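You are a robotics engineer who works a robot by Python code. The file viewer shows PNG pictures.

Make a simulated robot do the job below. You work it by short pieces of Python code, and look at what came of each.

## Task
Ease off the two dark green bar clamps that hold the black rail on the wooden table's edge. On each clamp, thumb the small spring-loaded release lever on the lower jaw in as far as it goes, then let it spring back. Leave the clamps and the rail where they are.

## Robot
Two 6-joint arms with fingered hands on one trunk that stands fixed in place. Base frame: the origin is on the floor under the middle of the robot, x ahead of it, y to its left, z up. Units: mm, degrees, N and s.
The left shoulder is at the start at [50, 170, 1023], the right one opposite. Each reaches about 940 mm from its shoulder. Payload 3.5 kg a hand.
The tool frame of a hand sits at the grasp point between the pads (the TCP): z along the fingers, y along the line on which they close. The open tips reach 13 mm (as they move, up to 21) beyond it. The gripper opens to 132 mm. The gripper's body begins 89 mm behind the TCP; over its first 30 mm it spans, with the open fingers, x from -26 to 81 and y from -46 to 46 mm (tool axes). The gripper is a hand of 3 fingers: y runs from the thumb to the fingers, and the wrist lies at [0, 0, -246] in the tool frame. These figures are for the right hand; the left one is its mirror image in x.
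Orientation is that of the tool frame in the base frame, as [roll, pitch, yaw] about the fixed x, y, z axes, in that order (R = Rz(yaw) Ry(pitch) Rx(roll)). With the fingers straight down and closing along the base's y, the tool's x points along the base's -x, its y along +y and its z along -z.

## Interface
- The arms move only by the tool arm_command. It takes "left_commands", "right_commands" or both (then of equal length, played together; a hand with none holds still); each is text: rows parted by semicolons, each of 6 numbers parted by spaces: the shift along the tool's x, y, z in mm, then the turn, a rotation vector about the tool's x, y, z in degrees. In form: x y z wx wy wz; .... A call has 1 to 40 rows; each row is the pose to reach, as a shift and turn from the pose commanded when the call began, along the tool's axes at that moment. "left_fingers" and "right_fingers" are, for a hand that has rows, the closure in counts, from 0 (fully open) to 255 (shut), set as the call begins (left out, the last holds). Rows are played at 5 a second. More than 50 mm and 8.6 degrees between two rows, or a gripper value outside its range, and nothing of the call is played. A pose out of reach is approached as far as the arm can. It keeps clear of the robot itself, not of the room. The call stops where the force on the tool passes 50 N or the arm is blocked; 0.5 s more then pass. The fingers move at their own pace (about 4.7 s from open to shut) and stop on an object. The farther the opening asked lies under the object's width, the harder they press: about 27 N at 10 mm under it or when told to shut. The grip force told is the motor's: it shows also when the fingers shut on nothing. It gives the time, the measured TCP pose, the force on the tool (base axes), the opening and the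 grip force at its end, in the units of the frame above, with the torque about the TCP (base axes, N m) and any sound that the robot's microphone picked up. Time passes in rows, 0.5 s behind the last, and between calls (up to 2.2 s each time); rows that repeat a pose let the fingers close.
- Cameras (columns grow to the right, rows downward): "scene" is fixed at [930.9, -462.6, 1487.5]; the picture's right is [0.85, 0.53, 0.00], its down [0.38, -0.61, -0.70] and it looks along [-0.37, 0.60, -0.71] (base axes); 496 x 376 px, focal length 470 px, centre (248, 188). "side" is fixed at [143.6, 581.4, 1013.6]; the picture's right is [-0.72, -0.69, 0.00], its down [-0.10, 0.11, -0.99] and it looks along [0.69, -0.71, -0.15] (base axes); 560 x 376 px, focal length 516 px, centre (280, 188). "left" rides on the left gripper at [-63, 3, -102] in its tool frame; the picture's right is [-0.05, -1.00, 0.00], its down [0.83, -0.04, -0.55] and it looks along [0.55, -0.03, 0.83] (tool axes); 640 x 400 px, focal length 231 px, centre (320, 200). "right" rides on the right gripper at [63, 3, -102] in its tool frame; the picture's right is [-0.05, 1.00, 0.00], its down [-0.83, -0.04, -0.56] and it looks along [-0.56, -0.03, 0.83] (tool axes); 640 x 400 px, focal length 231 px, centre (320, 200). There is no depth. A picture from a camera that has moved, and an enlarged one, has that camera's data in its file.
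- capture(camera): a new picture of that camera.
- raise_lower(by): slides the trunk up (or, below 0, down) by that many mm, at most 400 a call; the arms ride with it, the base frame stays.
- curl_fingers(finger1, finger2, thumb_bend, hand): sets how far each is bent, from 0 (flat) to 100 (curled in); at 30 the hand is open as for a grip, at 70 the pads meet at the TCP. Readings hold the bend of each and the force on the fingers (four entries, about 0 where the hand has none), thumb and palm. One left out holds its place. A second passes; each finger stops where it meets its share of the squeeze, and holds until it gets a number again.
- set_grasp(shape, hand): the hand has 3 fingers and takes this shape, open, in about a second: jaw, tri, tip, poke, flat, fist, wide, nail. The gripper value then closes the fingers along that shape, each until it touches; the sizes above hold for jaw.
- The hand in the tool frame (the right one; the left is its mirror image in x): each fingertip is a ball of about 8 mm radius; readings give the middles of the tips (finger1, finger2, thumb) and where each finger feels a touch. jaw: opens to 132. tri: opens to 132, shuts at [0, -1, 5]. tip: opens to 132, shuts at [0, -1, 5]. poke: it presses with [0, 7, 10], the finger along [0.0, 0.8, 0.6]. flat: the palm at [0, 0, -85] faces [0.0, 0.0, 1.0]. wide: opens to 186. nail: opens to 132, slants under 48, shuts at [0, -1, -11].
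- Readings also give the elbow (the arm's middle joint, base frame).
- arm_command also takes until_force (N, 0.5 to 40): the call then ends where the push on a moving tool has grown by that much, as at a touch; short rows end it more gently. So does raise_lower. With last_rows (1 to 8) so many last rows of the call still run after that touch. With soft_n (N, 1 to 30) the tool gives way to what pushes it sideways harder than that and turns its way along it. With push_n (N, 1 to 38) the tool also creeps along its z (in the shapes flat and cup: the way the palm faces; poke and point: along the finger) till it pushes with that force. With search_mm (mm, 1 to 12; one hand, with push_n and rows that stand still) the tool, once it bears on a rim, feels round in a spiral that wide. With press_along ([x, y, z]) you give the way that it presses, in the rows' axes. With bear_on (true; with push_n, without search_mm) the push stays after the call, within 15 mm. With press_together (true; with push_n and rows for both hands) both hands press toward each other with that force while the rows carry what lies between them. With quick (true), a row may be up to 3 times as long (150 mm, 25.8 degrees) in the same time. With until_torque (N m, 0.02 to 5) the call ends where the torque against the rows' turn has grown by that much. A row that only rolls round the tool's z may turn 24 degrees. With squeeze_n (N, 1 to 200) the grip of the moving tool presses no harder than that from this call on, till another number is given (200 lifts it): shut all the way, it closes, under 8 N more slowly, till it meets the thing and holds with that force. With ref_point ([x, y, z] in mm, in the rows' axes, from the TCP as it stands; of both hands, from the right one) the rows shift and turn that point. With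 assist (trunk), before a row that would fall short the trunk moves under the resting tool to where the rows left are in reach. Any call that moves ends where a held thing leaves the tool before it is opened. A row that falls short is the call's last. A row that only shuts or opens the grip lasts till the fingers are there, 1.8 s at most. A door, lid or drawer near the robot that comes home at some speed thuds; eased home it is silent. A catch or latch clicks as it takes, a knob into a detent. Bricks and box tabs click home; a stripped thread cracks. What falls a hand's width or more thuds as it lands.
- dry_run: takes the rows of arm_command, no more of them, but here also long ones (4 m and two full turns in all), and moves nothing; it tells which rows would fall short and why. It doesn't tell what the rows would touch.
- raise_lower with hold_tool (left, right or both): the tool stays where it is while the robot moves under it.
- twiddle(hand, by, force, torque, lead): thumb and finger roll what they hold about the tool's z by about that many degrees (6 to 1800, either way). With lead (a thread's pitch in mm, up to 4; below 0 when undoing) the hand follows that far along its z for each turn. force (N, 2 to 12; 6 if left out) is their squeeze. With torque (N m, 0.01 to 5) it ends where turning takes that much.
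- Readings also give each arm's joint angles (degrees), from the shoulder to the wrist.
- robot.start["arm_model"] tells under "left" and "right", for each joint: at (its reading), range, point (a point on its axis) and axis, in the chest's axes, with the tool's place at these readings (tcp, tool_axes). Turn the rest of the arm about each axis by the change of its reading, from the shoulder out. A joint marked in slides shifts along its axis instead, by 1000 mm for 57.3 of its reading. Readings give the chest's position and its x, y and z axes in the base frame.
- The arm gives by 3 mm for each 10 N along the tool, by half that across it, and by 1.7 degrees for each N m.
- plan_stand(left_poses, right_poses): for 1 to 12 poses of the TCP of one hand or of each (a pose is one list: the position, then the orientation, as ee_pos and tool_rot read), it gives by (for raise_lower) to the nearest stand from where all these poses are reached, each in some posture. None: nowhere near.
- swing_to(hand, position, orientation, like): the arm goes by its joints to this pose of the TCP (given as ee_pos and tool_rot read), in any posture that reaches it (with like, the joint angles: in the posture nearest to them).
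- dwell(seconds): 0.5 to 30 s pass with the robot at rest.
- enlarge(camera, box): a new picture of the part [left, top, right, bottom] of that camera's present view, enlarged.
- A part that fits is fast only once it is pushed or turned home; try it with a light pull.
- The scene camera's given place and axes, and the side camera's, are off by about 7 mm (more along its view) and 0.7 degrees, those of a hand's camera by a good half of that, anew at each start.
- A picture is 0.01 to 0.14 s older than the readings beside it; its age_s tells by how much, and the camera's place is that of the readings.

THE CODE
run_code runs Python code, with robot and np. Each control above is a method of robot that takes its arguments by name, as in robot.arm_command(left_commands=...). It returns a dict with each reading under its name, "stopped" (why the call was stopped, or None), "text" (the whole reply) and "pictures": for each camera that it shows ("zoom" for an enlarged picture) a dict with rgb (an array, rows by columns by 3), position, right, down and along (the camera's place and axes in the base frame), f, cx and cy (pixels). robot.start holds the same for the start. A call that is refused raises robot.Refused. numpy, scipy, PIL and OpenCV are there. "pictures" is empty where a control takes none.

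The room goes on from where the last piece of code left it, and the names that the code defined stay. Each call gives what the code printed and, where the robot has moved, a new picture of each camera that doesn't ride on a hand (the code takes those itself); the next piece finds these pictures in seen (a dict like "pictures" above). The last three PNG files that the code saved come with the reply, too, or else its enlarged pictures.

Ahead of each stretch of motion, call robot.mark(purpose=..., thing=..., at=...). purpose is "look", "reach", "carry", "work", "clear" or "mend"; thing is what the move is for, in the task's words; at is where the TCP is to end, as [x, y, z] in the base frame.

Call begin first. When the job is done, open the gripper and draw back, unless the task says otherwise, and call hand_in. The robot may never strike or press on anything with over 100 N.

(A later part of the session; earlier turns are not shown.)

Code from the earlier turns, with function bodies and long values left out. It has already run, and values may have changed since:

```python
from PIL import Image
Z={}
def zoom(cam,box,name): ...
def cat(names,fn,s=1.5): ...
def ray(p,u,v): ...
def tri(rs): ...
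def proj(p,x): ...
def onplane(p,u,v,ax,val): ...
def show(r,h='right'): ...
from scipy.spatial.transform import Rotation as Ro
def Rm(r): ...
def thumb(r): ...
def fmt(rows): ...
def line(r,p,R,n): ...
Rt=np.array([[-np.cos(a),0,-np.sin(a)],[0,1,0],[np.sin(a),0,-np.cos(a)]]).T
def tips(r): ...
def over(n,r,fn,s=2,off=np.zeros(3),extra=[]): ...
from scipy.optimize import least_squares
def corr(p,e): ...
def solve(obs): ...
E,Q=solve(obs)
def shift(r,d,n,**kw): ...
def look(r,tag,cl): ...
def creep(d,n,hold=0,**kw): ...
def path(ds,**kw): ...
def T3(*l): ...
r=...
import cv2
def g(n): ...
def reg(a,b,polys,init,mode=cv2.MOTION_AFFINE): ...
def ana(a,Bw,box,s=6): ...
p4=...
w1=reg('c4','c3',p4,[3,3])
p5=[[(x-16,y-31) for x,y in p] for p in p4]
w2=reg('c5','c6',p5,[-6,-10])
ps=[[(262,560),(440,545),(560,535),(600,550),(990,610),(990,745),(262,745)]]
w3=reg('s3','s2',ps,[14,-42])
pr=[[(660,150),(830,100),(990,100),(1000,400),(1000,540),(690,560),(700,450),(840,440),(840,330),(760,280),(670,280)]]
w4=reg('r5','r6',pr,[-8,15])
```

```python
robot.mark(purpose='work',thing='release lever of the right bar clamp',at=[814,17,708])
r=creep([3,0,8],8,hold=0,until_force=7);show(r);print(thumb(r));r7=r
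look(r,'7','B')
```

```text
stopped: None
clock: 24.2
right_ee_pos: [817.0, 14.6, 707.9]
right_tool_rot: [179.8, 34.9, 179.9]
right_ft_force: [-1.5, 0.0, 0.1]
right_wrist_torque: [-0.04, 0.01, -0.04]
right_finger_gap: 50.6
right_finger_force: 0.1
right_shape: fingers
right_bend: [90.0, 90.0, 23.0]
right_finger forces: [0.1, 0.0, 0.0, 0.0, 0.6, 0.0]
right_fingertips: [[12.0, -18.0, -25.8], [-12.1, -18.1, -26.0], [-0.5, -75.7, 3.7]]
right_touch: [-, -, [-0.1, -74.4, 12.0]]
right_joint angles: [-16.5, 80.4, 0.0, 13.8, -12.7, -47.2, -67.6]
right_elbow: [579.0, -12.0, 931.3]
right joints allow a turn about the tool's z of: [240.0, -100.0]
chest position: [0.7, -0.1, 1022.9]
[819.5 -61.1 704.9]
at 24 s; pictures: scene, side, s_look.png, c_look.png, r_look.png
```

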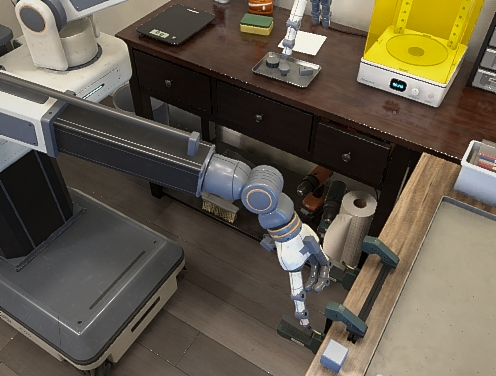

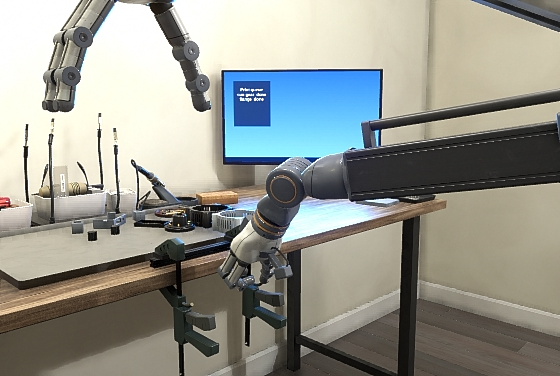

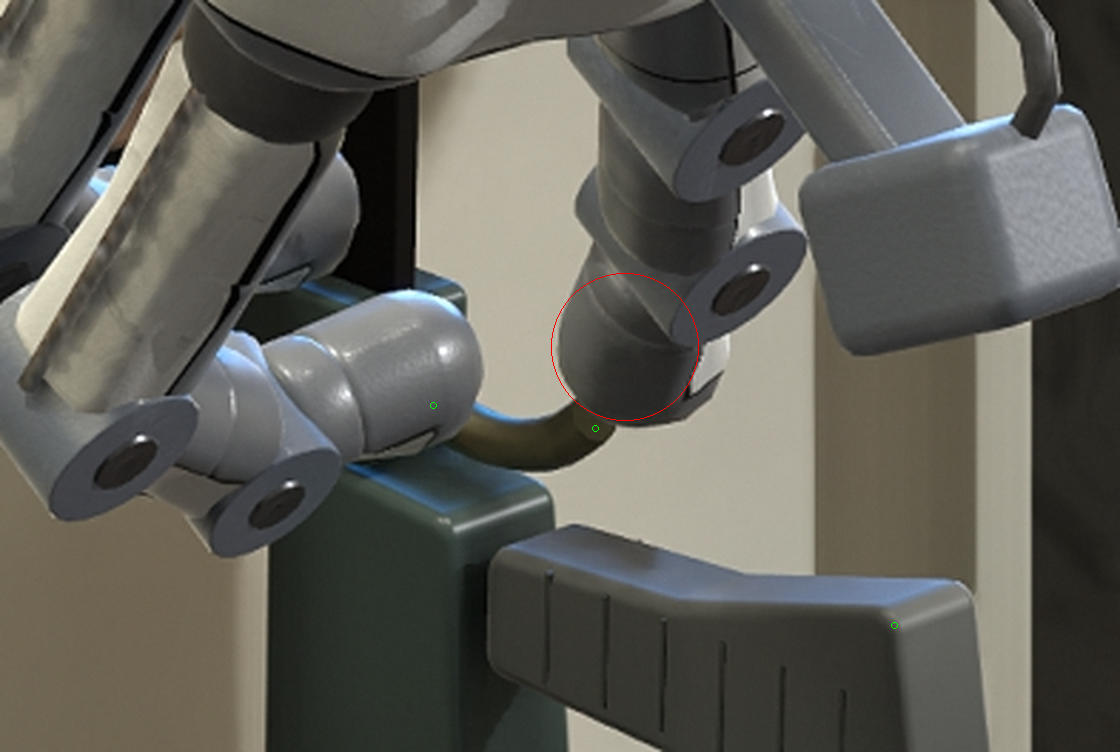

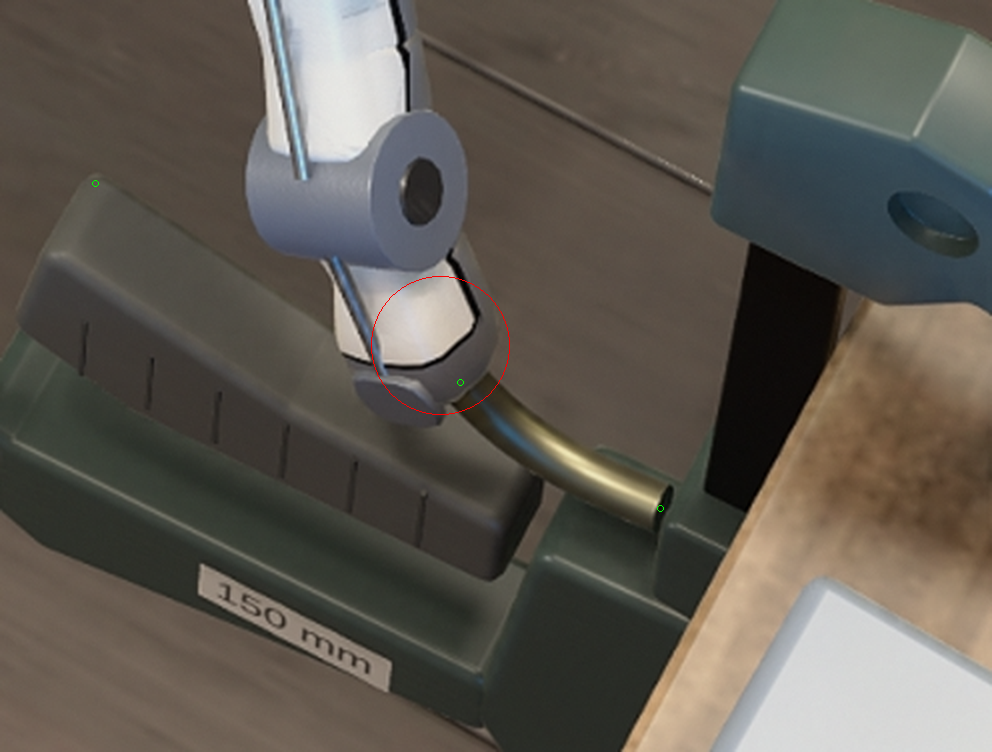

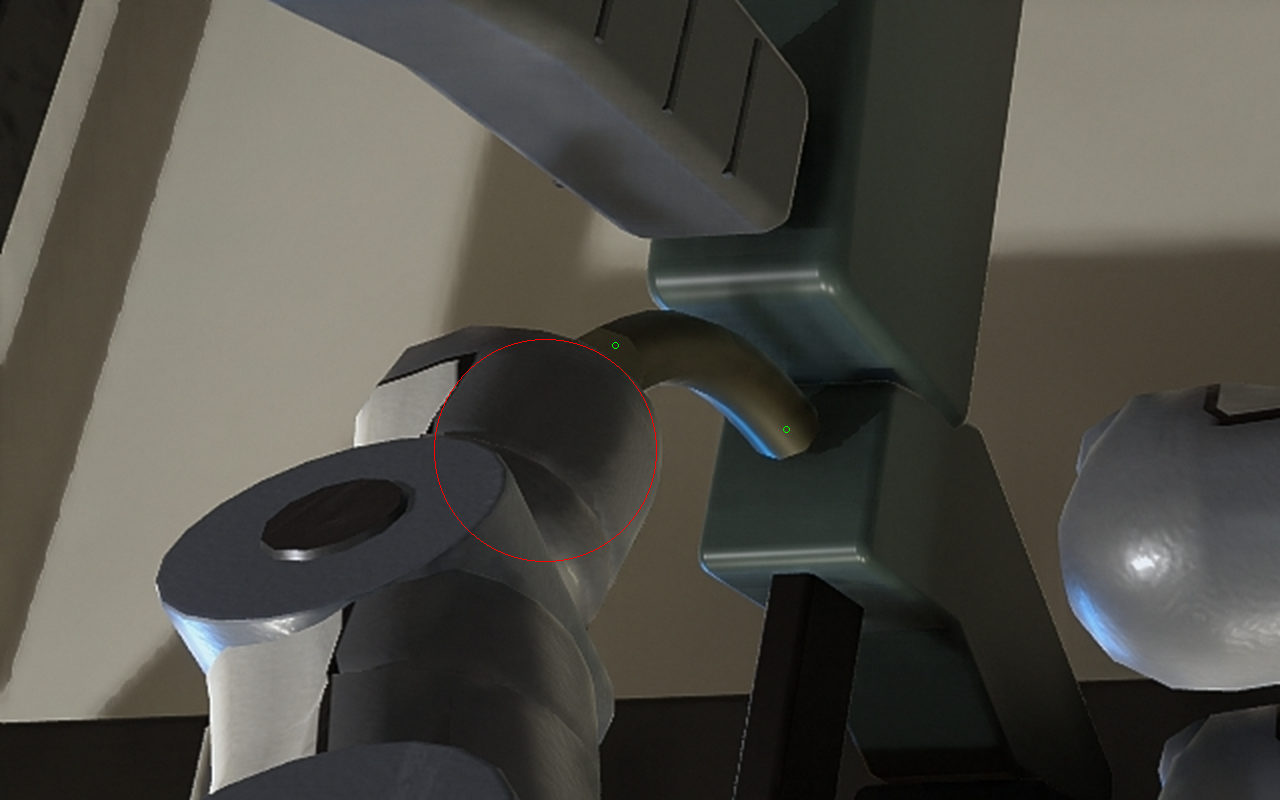

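```python
zoom('side',[232,280,302,335],'sB8');cat(['sB8'],'s.png',2)
zoom('side',[162,295,232,360],'sA8');cat(['sA8'],'s2.png',2)
zoom('side',[200,200,460,376],'sT');Image.fromarray((255*(Z['sT']['rgb']/255)**0.6).astype(np.uint8)).resize((1120,752),Image.LANCZOS).save('t.png')
```

```text
at 24 s; pictures: s.png, s2.png, t.png
```

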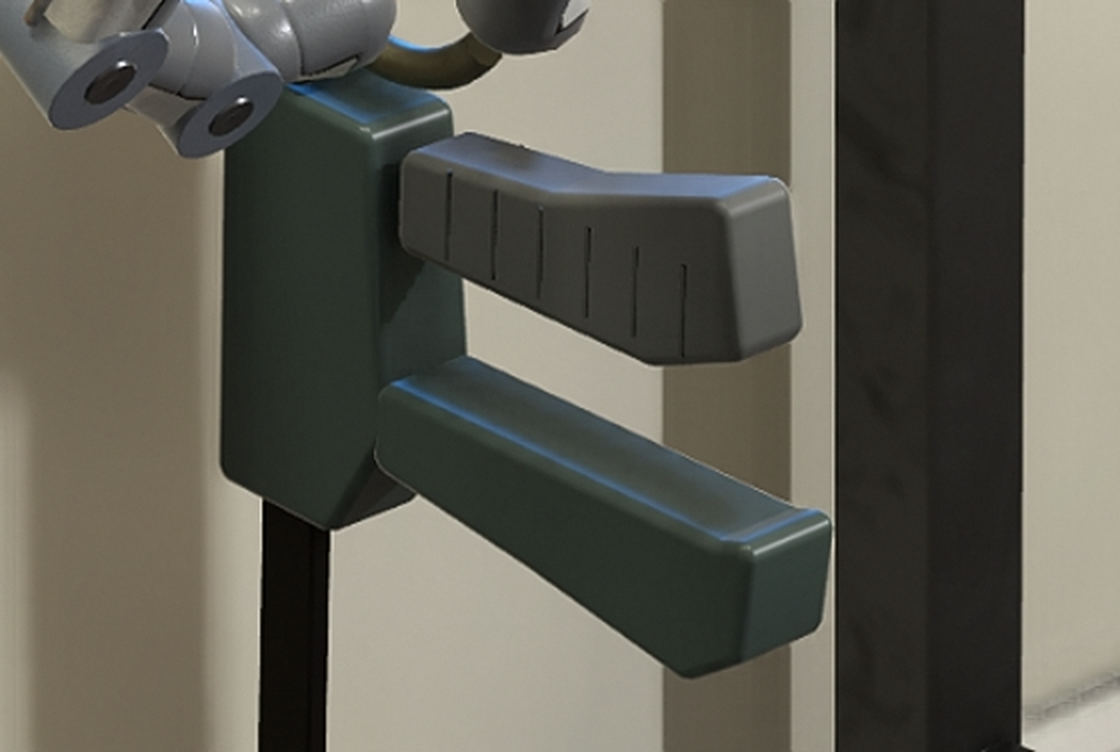

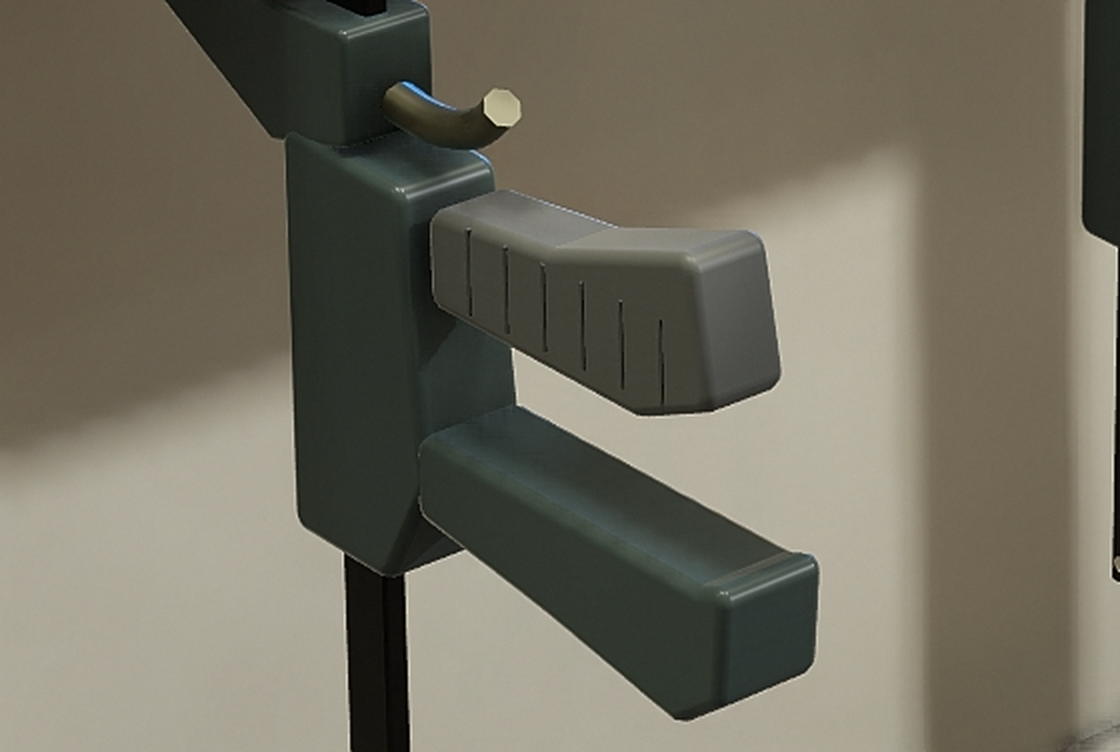

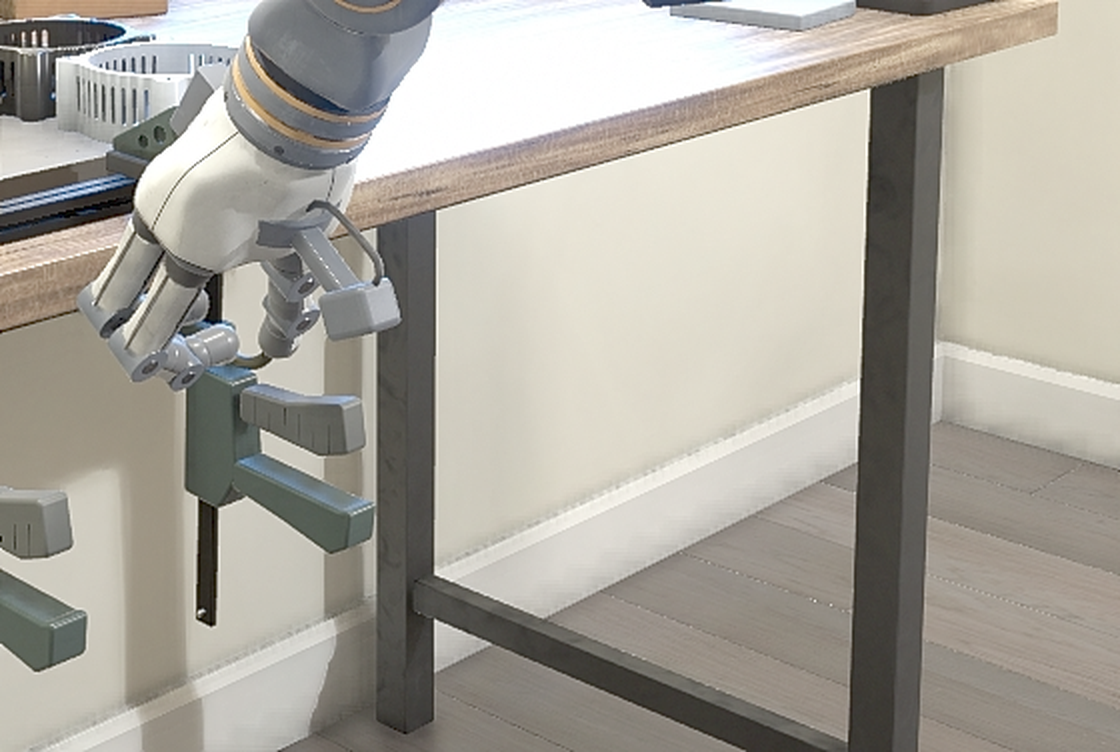

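```python
for n,y,l in (('sB8',-59.5,((378,464,8),(688,678,7),(333,529,9),(224,475,9),(752,548,7))),('sA8',101.3,((423,516,8),(680,720,8),(386,575,9),(300,524,9),(725,595,8),(501,107,0),(500,88,0),(402,82,0)))):
    print([onplane(corr(Z[n],E['s']),u/2,v/2,1,y+dy) for u,v,dy in l])
print('table underside',onplane(corr(Z['sT'],E['s']),600/2,163/2,0,864),'leg',onplane(corr(Z['sT'],E['s']),915/2,100/2,0,890))
def Rp(psi,roll):
    z=np.array([np.cos(np.radians(psi)),np.sin(np.radians(psi)),0]);y=np.array([0,0,-1.]);R=np.array([np.cross(y,z),y,z]).T
    return Ro.from_euler('y',roll,degrees=True).as_matrix()@R
RB=Rp(60,7);print(RB.round(2).tolist(),Ro.from_matrix(RB).as_euler('xyz',degrees=True))
def bez(r,ctrl,R,n,t0=0.0,t1=1.0):
    from math import comb
    R0=Rm(r);p0=np.array(r['right_ee_pos']);C=[p0]+[np.array(c,float) for c in ctrl];k=len(C)-1
    w=Ro.from_matrix(R0.T@R).as_rotvec(degrees=True);rows=[];poses=[]
    for i in range(1,n+1):
        t=i/n;s=(1-np.cos(np.pi*t))/2;u=np.clip((t-t0)/(t1-t0),0,1);u=(1-np.cos(np.pi*u))/2
        p=sum(comb(k,j)*s**j*(1-s)**(k-j)*C[j] for j in range(k+1))
        rows.append(np.r_[R0.T@(p-p0),w*u]);poses.append((p,R0@Ro.from_rotvec(w*u,degrees=True).as_matrix()))
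    return rows,poses
rows,poses=bez(r,[[740,15,770],[730,-100,840],[778,-130,842]],RB,30,t0=0.15)
print(np.linalg.norm(rows[-1][3:]),max(np.linalg.norm(np.diff(rows,axis=0)[:,3:],axis=1)))
HP=np.array([[0,-84,10],[0,-75,13],[21,68,-20],[-21,68,-20],[21,-26,-10],[-21,-26,-10],[81,15,-89],[81,-15,-89],[-45,15,-89],[-45,-15,-89]])
for p,R in poses[::3]:
    W=p+HP@R.T;print(p,W[W[:,0].argmax()],W[W[:,2].argmin()],p-246*R[:,2])
print(robot.dry_run(right_commands=fmt(rows))['text'])
print(robot.plan_stand(right_poses=[[820,-59,665,*Ro.from_matrix(RB).as_euler('xyz',degrees=True)]],left_poses=[[818,101,670,*Ro.from_matrix(Rp(-60,7)).as_euler('xyz',degrees=True)]])['text'])
```

```text
[array([836.3, -51.5, 635.4]), array([777. , -52.5, 622. ]), array([844.6, -50.5, 623.8]), array([867.4, -50.5, 625.2]), array([765.1, -52.5, 643.7])]
[array([829.9, 109.3, 639.4]), array([770.6, 109.3, 628.9]), array([838.1, 110.3, 628.1]), array([859.7, 110.3, 628.9]), array([760. , 109.3, 650.6]), array([819.4, 101.3, 701.4]), array([819.5, 101.3, 704.2]), array([843.4, 101.3, 698.7])]
table underside [ 864.  -347.3  724.7] leg [ 890.  -723.7  696.2]
[[0.86, -0.12, 0.5], [-0.5, 0.0, 0.87], [-0.11, -0.99, -0.06]] [-93.5   6.1 -30.2]
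130.99715679103238 8.060478932768591
[816.4  14.6 708.4] [827.9 -11.5 728.6] [823.8 -60.4 697.5] [675.6  14.  910.2]
[807.4  14.  716. ] [818.9 -12.  736.1] [814.8 -60.9 705.1] [666.6  13.4 917.7]
[790.6   9.5 732.1] [802.4 -15.7 753.1] [801.2 -65.4 723. ] [643.2   7.6 929. ]
[771.7  -3.6 754.8] [792.9 -76.7 753.3] [732.   58.4 747.7] [601.5 -12.9 932.1]
[756.5 -26.8 780.7] [ 792.3 -101.5  797.5] [707.6  23.7 757.8] [558.2 -56.9 923.1]
[749.2 -56.6 805.2] [ 796.5 -115.9  842.7] [697.3 -24.8 763.4] [ 534.  -125.   902.8]
[750.8 -86.1 824.3] [ 799.3 -123.9  882.4] [706.3 -76.3 766.1] [ 541.9 -203.6  879.8]
[ 759.  -109.   835.8] [ 798.5 -125.4  908.8] [ 729.9 -118.3  768.5] [ 577.1 -272.3  863.8]
[ 769.1 -122.9  840.7] [ 795.7 -123.7  921. ] [ 756.3 -144.3  771.1] [ 620.  -317.8  857.5]
[ 776.4 -129.   841.9] [ 801.2 -247.3  851.6] [ 774.2 -155.9  773.1] [ 649.7 -339.3  856.9]
right hand would fall short: row 17, 18, 19, 20, 21, 22, 23, 24, 25, 26, 27, 28, 29, 30 (row 17: joint 6 at its end (1 is at the shoulder); short by 12.0 mm and 8.0 degrees; another posture of the arm reaches the last pose; with assist the robot looks for a place from which the rows are in reach)
right fingertips at the last pose, as now bent (base frame): [[777.0, -157.0, 861.0], [756.0, -145.0, 864.0], [789.0, -125.0, 918.0]]
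by: None
at 24 s; pictures: scene, side
```

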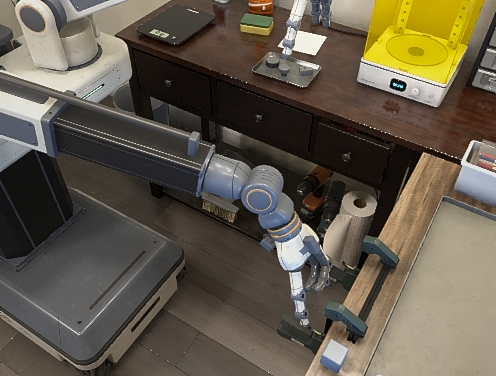

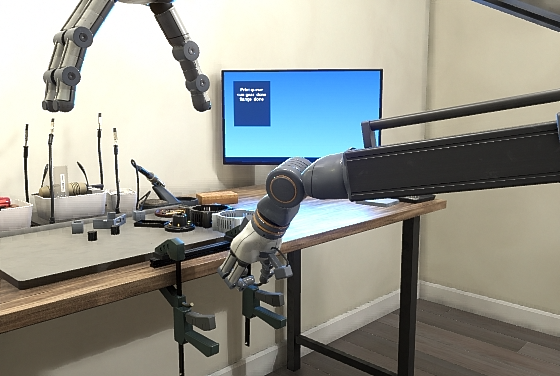

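```python
AM=robot.start['arm_model']
def fk(h,q,cz=1022.9):
    m=AM[h];R=np.eye(3);t=np.zeros(3)
    for i in range(7):
        ax=np.array(m['axis'][i]);dq=q[i]-m['at'][i]
        if not ax.any(): continue
        if m['slides'][i]: Ri=np.eye(3);ti=ax*dq*1000/57.3
        else: Ri=Ro.from_rotvec(ax*dq,degrees=True).as_matrix();p=np.array(m['point'][i]);ti=p-Ri@p
        t=R@ti+t;R=R@Ri
    return R@np.array(m['tcp'])+t+[0.7,-0.1,cz],R@np.array(m['tool_axes']).T
print(fk('right',r['right_joint angles'])[0],r['right_ee_pos'])
idx=[0,1,3,4,5,6]
def ik(h,p,R,q0,cz=1022.9):
    def f(x):
        q=np.zeros(7);q[idx]=x;pp,RR=fk(h,q,cz);return np.r_[pp-p,3*Ro.from_matrix(RR.T@R).as_rotvec(degrees=True)]
    s=least_squares(f,np.array(q0,float)[idx]);q=np.zeros(7);q[idx]=s.x;return q
for cz in (1023,900,843,750,665):
    print(cz,'R',ik('right',[820,-59,665],RB,[10,80,0,14,70,-70,-150],cz),ik('right',[820,-59,665],RB,[10,80,0,14,-90,70,0],cz))
    print(cz,'L',ik('left',[818,101,670],Rp(-60,7),[10,80,0,14,90,-70,150],cz),ik('left',[818,101,670],Rp(-60,7),[10,80,0,14,-90,70,0],cz))
print(ik('right',[778,-130,842],RB,[10,80,0,14,70,-70,-150]),ik('right',[778,-130,842],RB,[10,80,0,14,-90,70,0]))
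print(robot.plan_stand(right_poses=[[820,-59,665,*Ro.from_matrix(RB).as_euler('xyz',degrees=True)]])['text'])
print(robot.plan_stand(left_poses=[[818,101,670,*Ro.from_matrix(Rp(-60,7)).as_euler('xyz',degrees=True)]])['text'])
```

```text
[816.1  15.3 712.5] [817.0, 14.6, 707.9]
1023 R [   9.    62.3    0.    18.4   96.8  -69.9 -292.2] [   9.    62.3    0.    18.4  -83.2   69.9 -112.1]
1023 L [ 12.6  62.8   0.   18.5  94.8 -73.1  68.8] [  12.6   62.8    0.    18.5  -85.2   73.1 -111.2]
900 R [   9.    71.3    0.    15.6   93.4  -69.1 -282.5] [   9.    71.3    0.    15.6  -86.6   69.1 -102.5]
900 L [ 12.6  71.9   0.   15.8  92.  -72.6  78.2] [  12.6   71.9    0.    15.8  -88.    72.6 -101.8]
843 R [   9.    75.9    0.    14.7   91.6  -68.9 -277.6] [  9.   75.9   0.   14.7 -88.4  68.9 -97.6]
843 L [ 12.6  76.4   0.   14.9  90.6 -72.5  83. ] [ 12.6  76.4   0.   14.9 -89.4  72.5 -97. ]
750 R [   9.    83.8    0.    13.7   88.6  -68.9 -269.2] [  9.   83.8   0.   13.8 -91.4  68.9 -89.2]
750 L [ 12.6  84.3   0.   14.1  88.1 -72.6  91.2] [ 12.6  84.3   0.   14.1 -91.9  72.6 -88.8]
665 R [   9.    91.2    0.    13.5   85.8  -69.3 -261.3] [  9.   91.2   0.   13.5 -94.2  69.3 -81.3]
665 L [ 12.6  91.6   0.   13.9  85.8 -72.9  98.9] [ 12.6  91.6   0.   13.9 -94.2  72.9 -81.1]
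[  16.    75.1    0.    13.3   90.1  -75.7 -278.3] [ 16.   75.1   0.   13.3 -89.9  75.7 -98.3]
by: -300.0
by: None
at 24 s; pictures: scene, side
```

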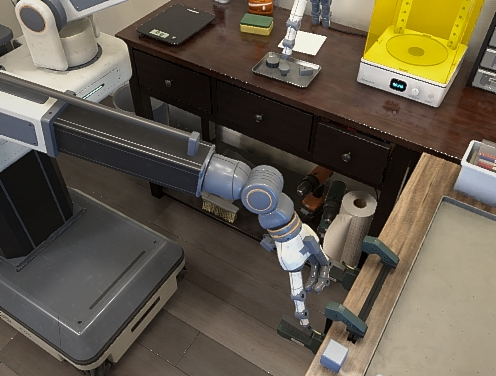

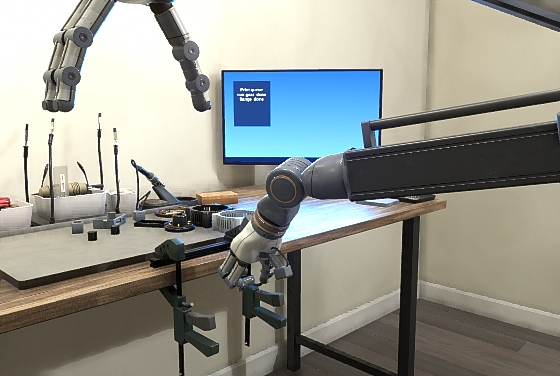

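```python
HP=np.array([[x,y,z] for x in(-10,10) for y,z in((-84,10),(-68,13),(-75,-45))]+[[x,y,z] for x in(-22,22) for y,z in((68,-40),(30,-8),(-26,-18),(0,-8),(46,-89),(-46,-89))]+[[81,15,-89],[81,-15,-89],[81,0,-125],[-45,15,-89],[-45,-15,-89]],float)
boxes=[([864,-900,720],[1500,600,750]),([845,-72,560],[920,-47,808]),([845,89,560],[920,114,808]),([760,-70,620],[860,-48,705]),([758,91,620],[860,112,706]),([870,-140,750],[915,-95,785]),([930,-600,750],[1500,500,850])]
def clr(p,R,HP=HP):
    W=p+HP@R.T
    return min(np.linalg.norm(np.maximum(0,np.maximum(np.array(lo)-W,W-np.array(hi))),axis=1).min() for lo,hi in boxes)
pA=np.array([750,10,775.]);pB=np.array([772,-140,915.])
qa=ik('right',pA,Rt,r['right_joint angles']);qb=ik('right',pB,RB,[10,80,0,14,-90,70,-90]);print(qa,qb)
for t in np.linspace(0,1,11):
    p,R=fk('right',qa+(qb-qa)*t);print(p,round(clr(p,R)))
```

```text
[-17.9  85.4   0.    9.7 -12.8 -52.5 -67.3] [ 17.   81.5   0.   12.3 -91.6  76.8 -91.8]
[750.  10. 775.] 55
[807.5 -33.1 809.9] 35
[851.1 -69.7 851. ] 25
[880.4 -97.  892.9] 54
[ 896.3 -114.3  930.2] 66
[ 900.  -122.5  958.4] 82
[ 892.9 -124.2  974.3] 93
[ 875.9 -123.1  976.4] 101
[ 849.8 -123.   965.4] 110
[ 815.1 -127.7  943.6] 115
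[ 772. -140.  915.] 130
at 24 s; pictures: none, as the robot has not moved
```

```python
pA=np.array([720,0,805.]);qa=ik('right',pA,Rt,r['right_joint angles'])
print(min(clr(*fk('right',qa+(qb-qa)*t)) for t in np.linspace(0,1,41)))
robot.mark(purpose='mend',thing='release lever of the right bar clamp',at=pA.tolist())
r=shift(r,pA-r['right_ee_pos'],8);print(r['stopped'],r['right_ee_pos'])
robot.mark(purpose='reach',thing='release lever of the right bar clamp',at=[772,-140,665])
r=robot.swing_to(hand='right',position=pB.tolist(),orientation=Ro.from_matrix(RB).as_euler('xyz',degrees=True).tolist(),like=qb.tolist());show(r)
r=robot.set_grasp(shape='jaw',hand='right');print(r['right_fingertips'])
# height and edge of the desk by the left hand
p=robot.start['pictures'];print(tri([ray(corr(p['scene'],E['c']),117,37),ray(p['left'],261,333)]))
```

```text
59.78443977069266
None [718.4, 1.2, 805.2]
Traceback (most recent call last):
  File "code28", line 7, in <module>
    r=robot.swing_to(hand='right',position=pB.tolist(),orientation=Ro.from_matrix(RB).as_euler('xyz',degrees=True).tolist(),like=qb.tolist());show(r)
Refused: it found no way there; nothing moved
at 26 s; pictures: scene, side
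```

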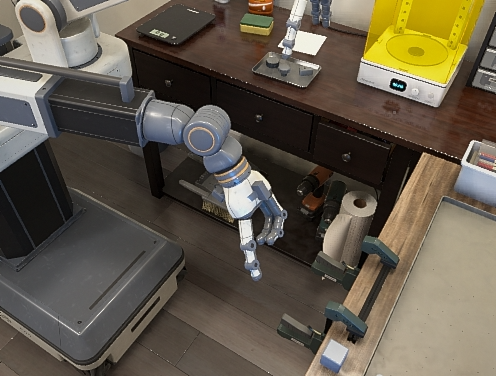

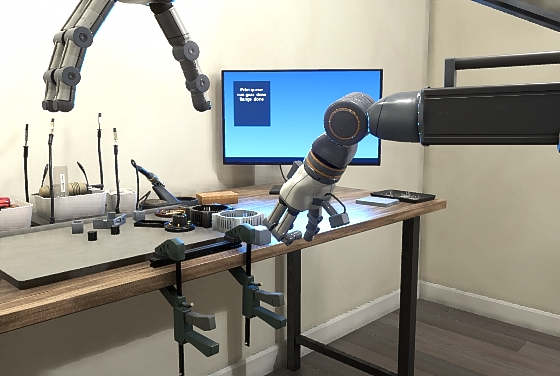

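```python
def jpath(h,qa,qb,n,dip=0,cz=1022.9):
    qa=np.array(qa,float);p0,R0=fk(h,qa,cz)
    def Qf(t): return qa+(qb-qa)*t-np.array([0,0,0,dip,0,0,0])*np.sin(np.pi*t)
    ts=np.linspace(0,1,201);Rs=[fk(h,Qf(t),cz)[1] for t in ts]
    L=np.r_[0,np.cumsum([Ro.from_matrix(a.T@b).magnitude() for a,b in zip(Rs,Rs[1:])])]
    v=np.minimum(1,np.minimum(np.arange(1,n+1),np.arange(n,0,-1))/4);s=np.cumsum(v)/v.sum()
    rows=[];poses=[]
    for t in np.interp(s*L[-1],L,ts):
        p,R=fk(h,Qf(t),cz);poses.append((p,R));rows.append(np.r_[R0.T@(p-p0),Ro.from_matrix(R0.T@R).as_rotvec(degrees=True)])
    print('turn',np.degrees(L[-1]),'per row',np.degrees(L[-1])/v.sum())
    return rows,poses
rows,poses=jpath('right',r['right_joint angles'],qb,24,dip=4)
for p,R in poses[::3]:print(p,round(clr(p,R)))
print(robot.dry_run(right_commands=fmt(rows))['text'])
p=robot.start['pictures'];print(tri([ray(corr(p['scene'],E['c']),117,37),ray(p['left'],261,333)]))
```

```text
turn 141.36441610842675 per row 6.731638862306036
[721.9  -5.1 811.3] 98
[760.8 -52.5 846.1] 93
[793.7 -99.8 901.8] 97
[ 809.8 -124.   954.6] 129
[ 815.1 -127.5  990.4] 141
[ 813.1 -120.1  998.6] 141
[ 802.9 -117.1  975. ] 132
[ 781.  -131.7  929.8] 130
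every row is in reach
right fingertips at the last pose, as now bent (base frame): [[774.0, -168.0, 931.0], [754.0, -156.0, 934.0], [786.0, -135.0, 987.0]]
(array([-112. ,  472.6,  754.5]), [2.8, 2.8])
at 26 s; pictures: scene, side
```

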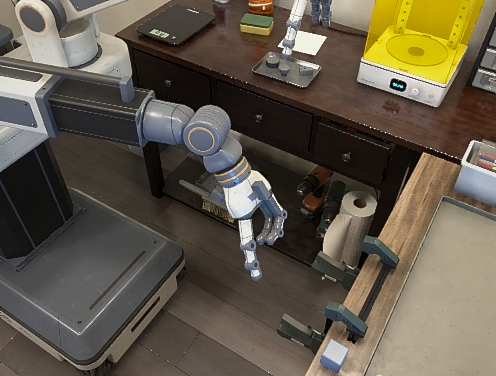

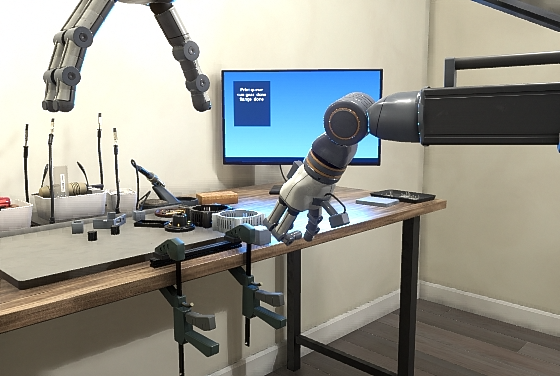

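```python
robot.mark(purpose='reach',thing='release lever of the right bar clamp',at=[772,-140,665])
r=robot.set_grasp(shape='jaw',hand='right');print(r['right_fingertips'])
r=robot.arm_command(right_commands=fmt(rows),right_fingers=70);show(r)
```

```text
[[11.7, 68.5, 7.0], [-12.0, 67.4, 7.6], [0.2, -75.0, 4.0]]
stopped: None
clock: 32.3
right_ee_pos: [775.3, -141.3, 911.0]
right_tool_rot: [-93.6, 6.0, -30.4]
right_ft_force: [-0.1, 0.1, 0.4]
right_wrist_torque: [0.01, 0.05, -0.01]
right_finger_gap: 91.6
right_finger_force: 0.2
right_shape: jaw
right_bend: [41.0, 41.0, 42.0]
right_finger forces: [0.0, 0.1, 0.0, 0.1, 0.0, 0.0]
right_fingertips: [[11.4, 55.7, 5.2], [-12.3, 56.3, 4.6], [-0.8, -57.2, 3.9]]
right_joint angles: [17.0, 81.4, 0.0, 12.4, -91.6, 76.6, -92.1]
right_elbow: [556.3, -326.5, 943.4]
right joints allow a turn about the tool's z of: [260.0, -80.0]
chest position: [0.7, -0.5, 1022.9]
at 32 s; pictures: scene, side
```

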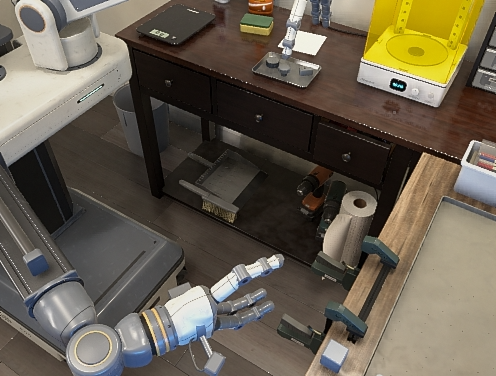

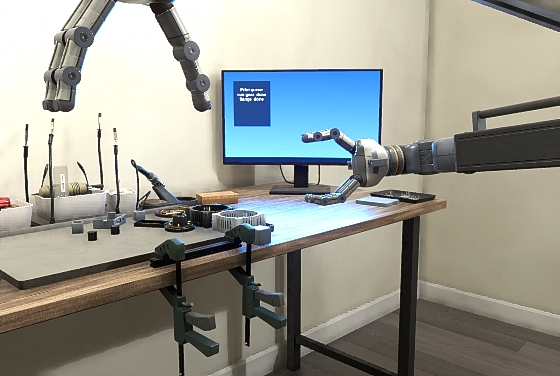

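```python
r=robot.raise_lower(by=-246);show(r);print(r['left_ee_pos']);r8=r
Z['r8']=robot.capture(camera='right')['pictures']['right'];cat(['r8'],'r.png',2)
zoom('side',[232,270,332,337],'s8');cat(['s8'],'s.png',2)
zoom('scene',[262,300,342,360],'c8');cat(['c8'],'c.png',2)
```

```text
stopped: None
clock: 35.7
right_ee_pos: [775.7, -141.3, 666.0]
right_tool_rot: [-93.6, 6.1, -30.4]
right_ft_force: [-0.1, 0.5, -0.5]
right_wrist_torque: [0.0, -0.03, -0.01]
right_finger_gap: 91.6
right_finger_force: 0.1
right_shape: jaw
right_bend: [41.0, 41.0, 42.0]
right_finger forces: [0.0, 0.0, 0.0, 0.0, 0.1, 0.0]
right_fingertips: [[11.4, 55.7, 5.2], [-12.3, 56.3, 4.6], [-0.8, -57.2, 3.9]]
right_joint angles: [17.0, 81.4, 0.0, 12.4, -91.6, 76.6, -92.0]
right_elbow: [554.8, -322.9, 699.8]
chest position: [1.4, 0.0, 777.3]
[586.9, 321.9, 783.9]
at 36 s; pictures: scene, side, r.png, s.png, c.png
```

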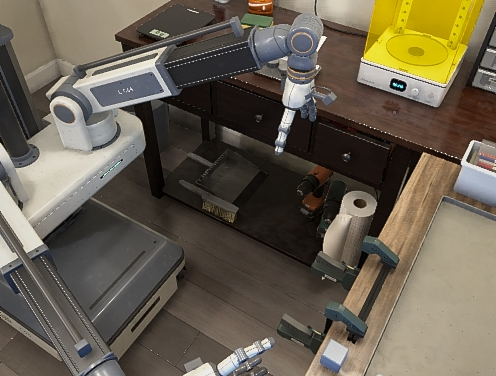

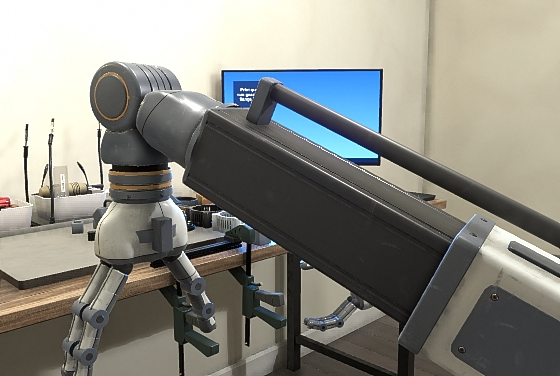

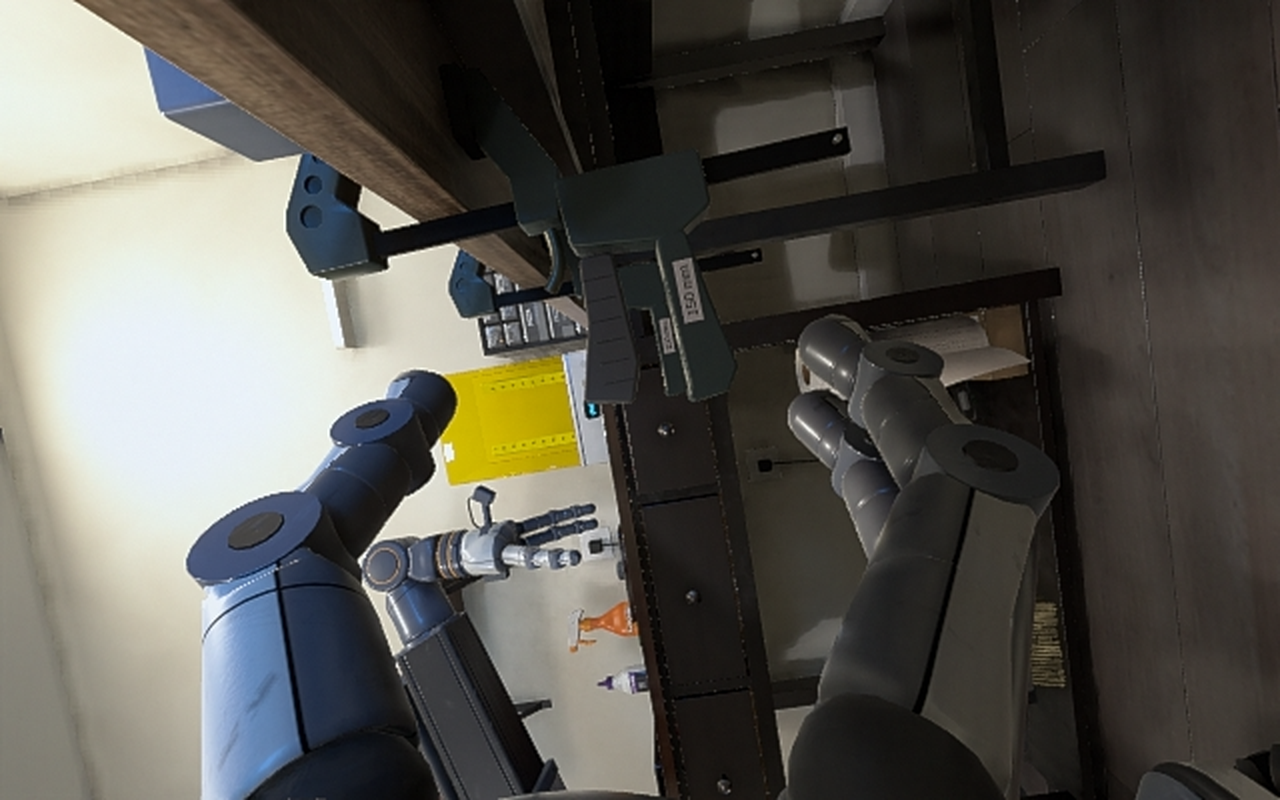

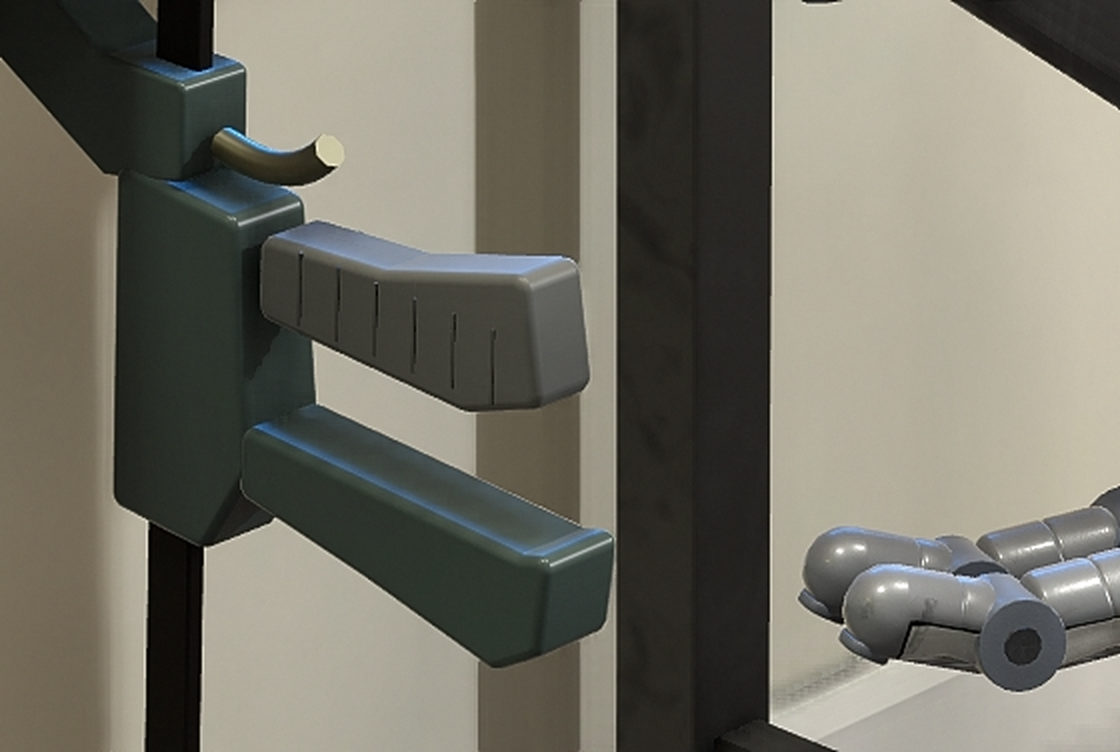

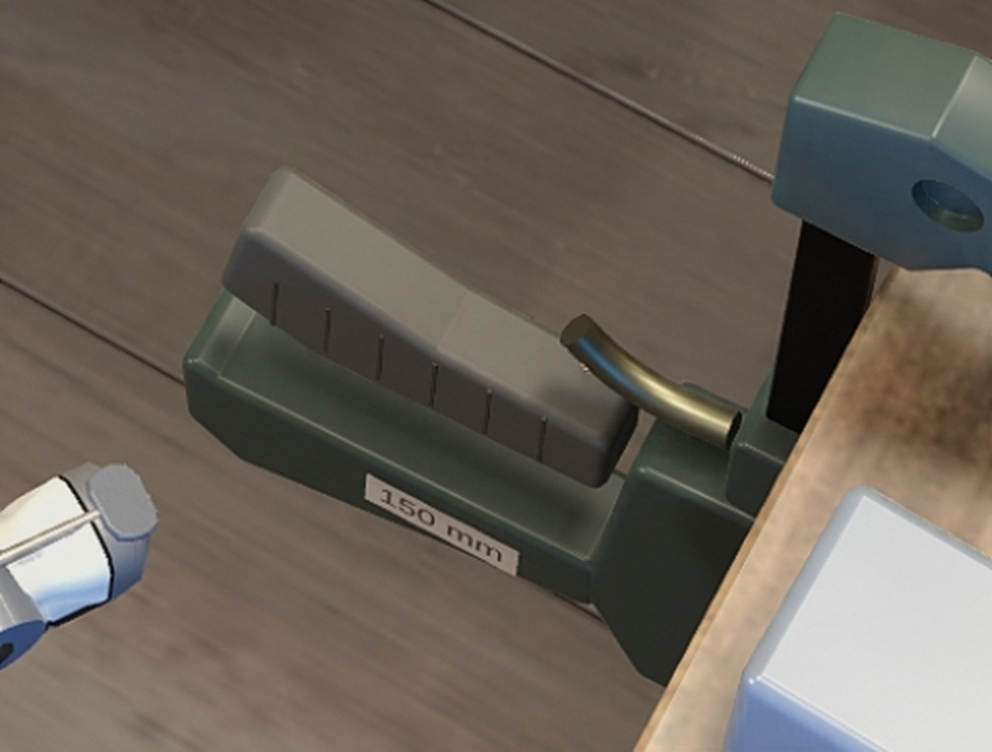

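```python
print('tip',T3(('s8',329,151),('c8',575,330)),'root',T3(('s8',221,143),('c8',734,428)),'trig -y',T3(('s8',570,260),('c8',252,229)))
for t,(u,v) in zip(tips(r),((836,562),(877,600))):
    o,d=ray(corr(Z['s8'],E['s']),u/2,v/2);print(t,o+d*((t-o)@d)-t)
def overc(n,r,fn,extra=[]):
    Z['tmp']=corr(Z[n],E[n[0]]);over('tmp',r,fn,extra=extra)
zoom('right',[190,20,450,240],'r8z');Z['r8z']['rgb']=(255*(Z['r8z']['rgb']/255)**0.6).astype(np.uint8)
overc('r8z',r,'r.png',[T3(('s8',329,151),('c8',575,330))[0]]);overc('c8',r,'c.png')
```

```text
tip (array([822.6, -59.3, 696.6]), [0.1, 0.1]) root (array([848.6, -58.6, 692. ]), [0.1, 0.1]) trig -y (array([772.9, -65.9, 688.5]), [0.3, 0.3])
[ 781.2 -142.6  609.2] [1.7 0.3 2.2]
[ 760.5 -131.2  611.1] [2.6 0.7 2.7]
tmp [990.8 558. ] 54.5
tmp [969.6 690.9] 49.5
tmp [254.5 663.5] 50.8
 extra [480.1 470.5]
tmp [ 28.5 902.4] 52.6
tmp [-50.  764.6] 51.9
tmp [ 92.2 549.6] 57.8
at 36 s; pictures: r.png, c.png
```

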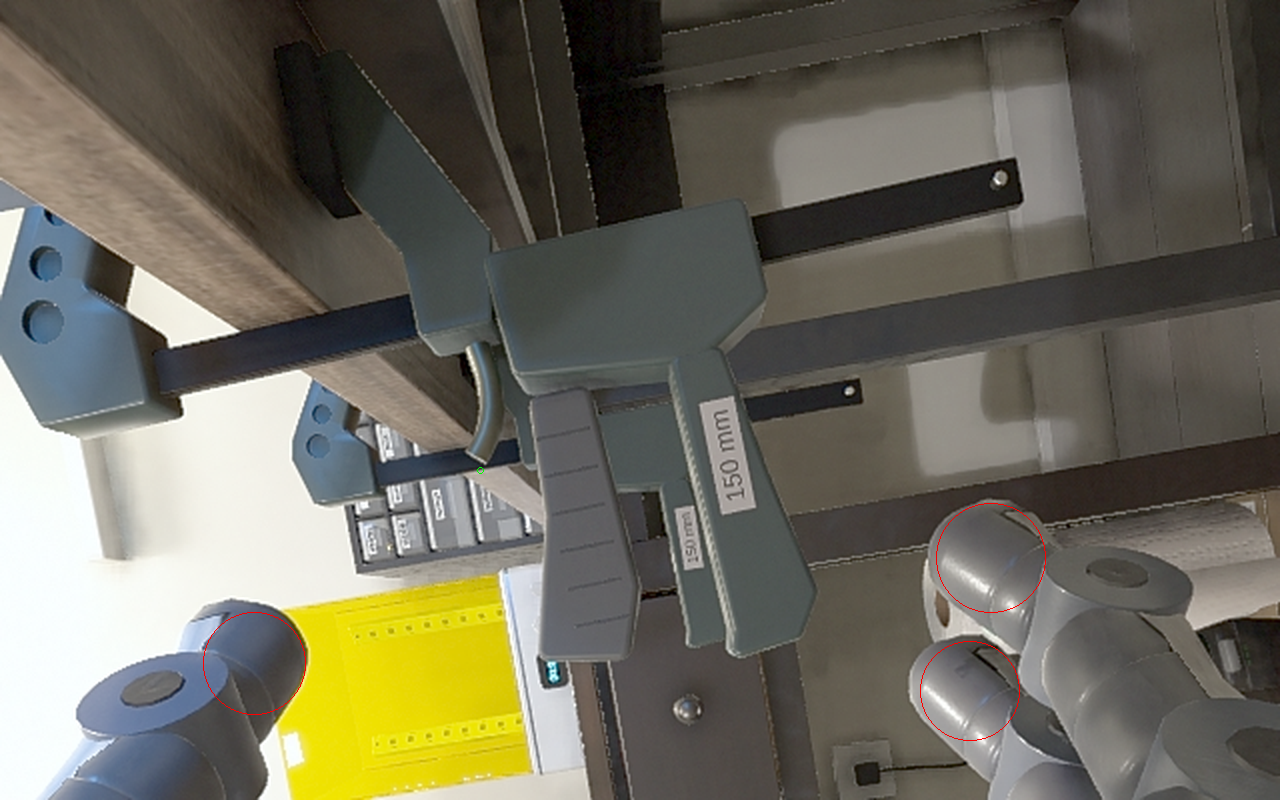

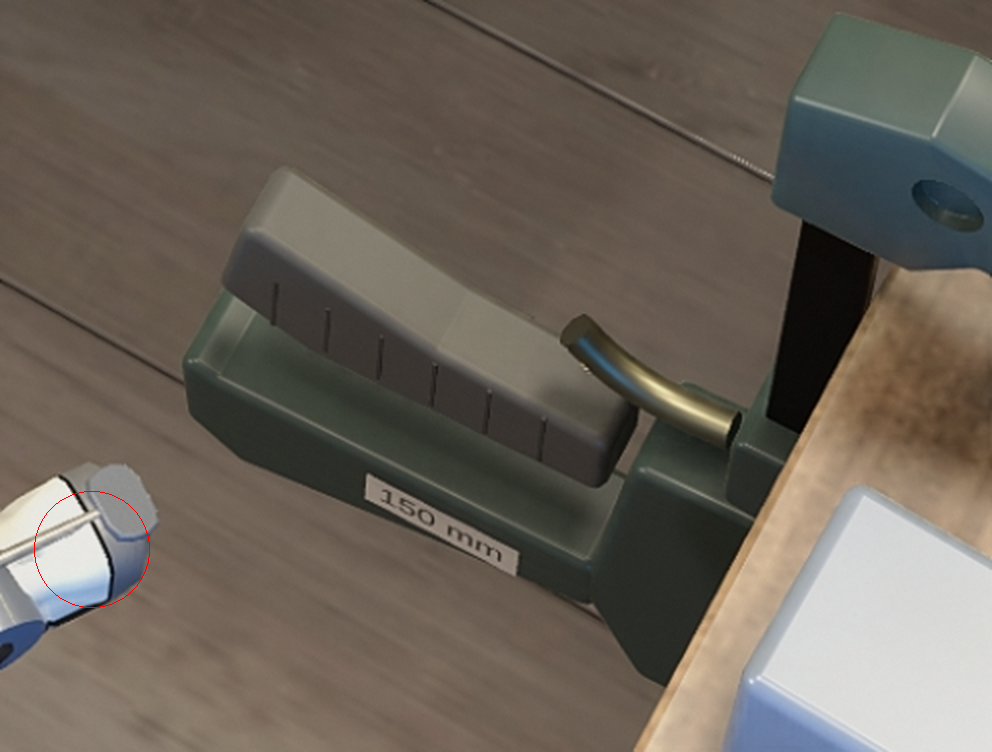

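```python
Q['B tip']=np.array([822.6,-59.3,696.6]);Q['B root']=np.array([848.6,-58.8,692.])
g_=np.array([818.5,-62,663.5])
rows=line(r,g_,RB,9);print(robot.dry_run(right_commands=fmt(rows))['text'])
robot.mark(purpose='reach',thing='release lever of the right bar clamp',at=g_.tolist())
r=robot.arm_command(right_commands=fmt(rows),right_fingers=88);show(r);print(tips(r));r9=r
def look2(r,tag):
    zoom('side',[222,270,322,337],'s'+tag);zoom('scene',[272,295,352,355],'c'+tag);zoom('right',[190,100,450,260],'r'+tag)
    Z['r'+tag]['rgb']=(255*(Z['r'+tag]['rgb']/255)**0.6).astype(np.uint8)
    for k in 'scr': overc(k+tag,r,k+'.png',[Q['B tip']])
look2(r,'9')
```

```text
every row is in reach
right fingertips at the last pose, as now bent (base frame): [[824.0, -63.0, 606.0], [804.0, -51.0, 608.0], [827.0, -58.0, 719.0]]
stopped: None
clock: 37.7
right_ee_pos: [817.3, -62.1, 662.5]
right_tool_rot: [-93.7, 6.2, -30.0]
right_ft_force: [-0.4, 0.4, 0.2]
right_wrist_torque: [0.0, -0.01, 0.02]
right_finger_gap: 85.4
right_finger_force: 0.0
right_shape: jaw
right_bend: [44.0, 44.0, 45.0]
right_finger forces: [0.1, 0.0, 0.2, 0.0, 0.0, 0.0]
right_fingertips: [[12.1, 50.9, 5.4], [-12.2, 51.1, 5.2], [0.0, -52.2, 4.3]]
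right_joint angles: [9.3, 81.5, 0.0, 13.8, -90.6, 69.6, -91.7]
right_elbow: [596.0, -261.3, 697.4]
right joints allow a turn about the tool's z of: [260.0, -80.0]
chest position: [1.4, 0.1, 777.3]
[array([824. , -63.5, 610.3]), array([802.9, -51.6, 612.8]), array([826. , -58.3, 714. ])]
tmp [458.2 633.3] 47.2
tmp [494.2 677. ] 48.4
tmp [423.1  47.5] 48.1
 extra [442.3 151.3]
tmp [391.9 678.4] 50.8
tmp [309.1 544. ] 50.1
tmp [488.2 340.1] 55.2
 extra [451.8 391.7]
tmp [1057.8  363.3] 73.3
tmp [1028.9  544.5] 66.2
tmp [154.3 497.6] 68.4
 extra [302.  502.3]
at 38 s; pictures: scene, side, s.png, c.png, r.png
```

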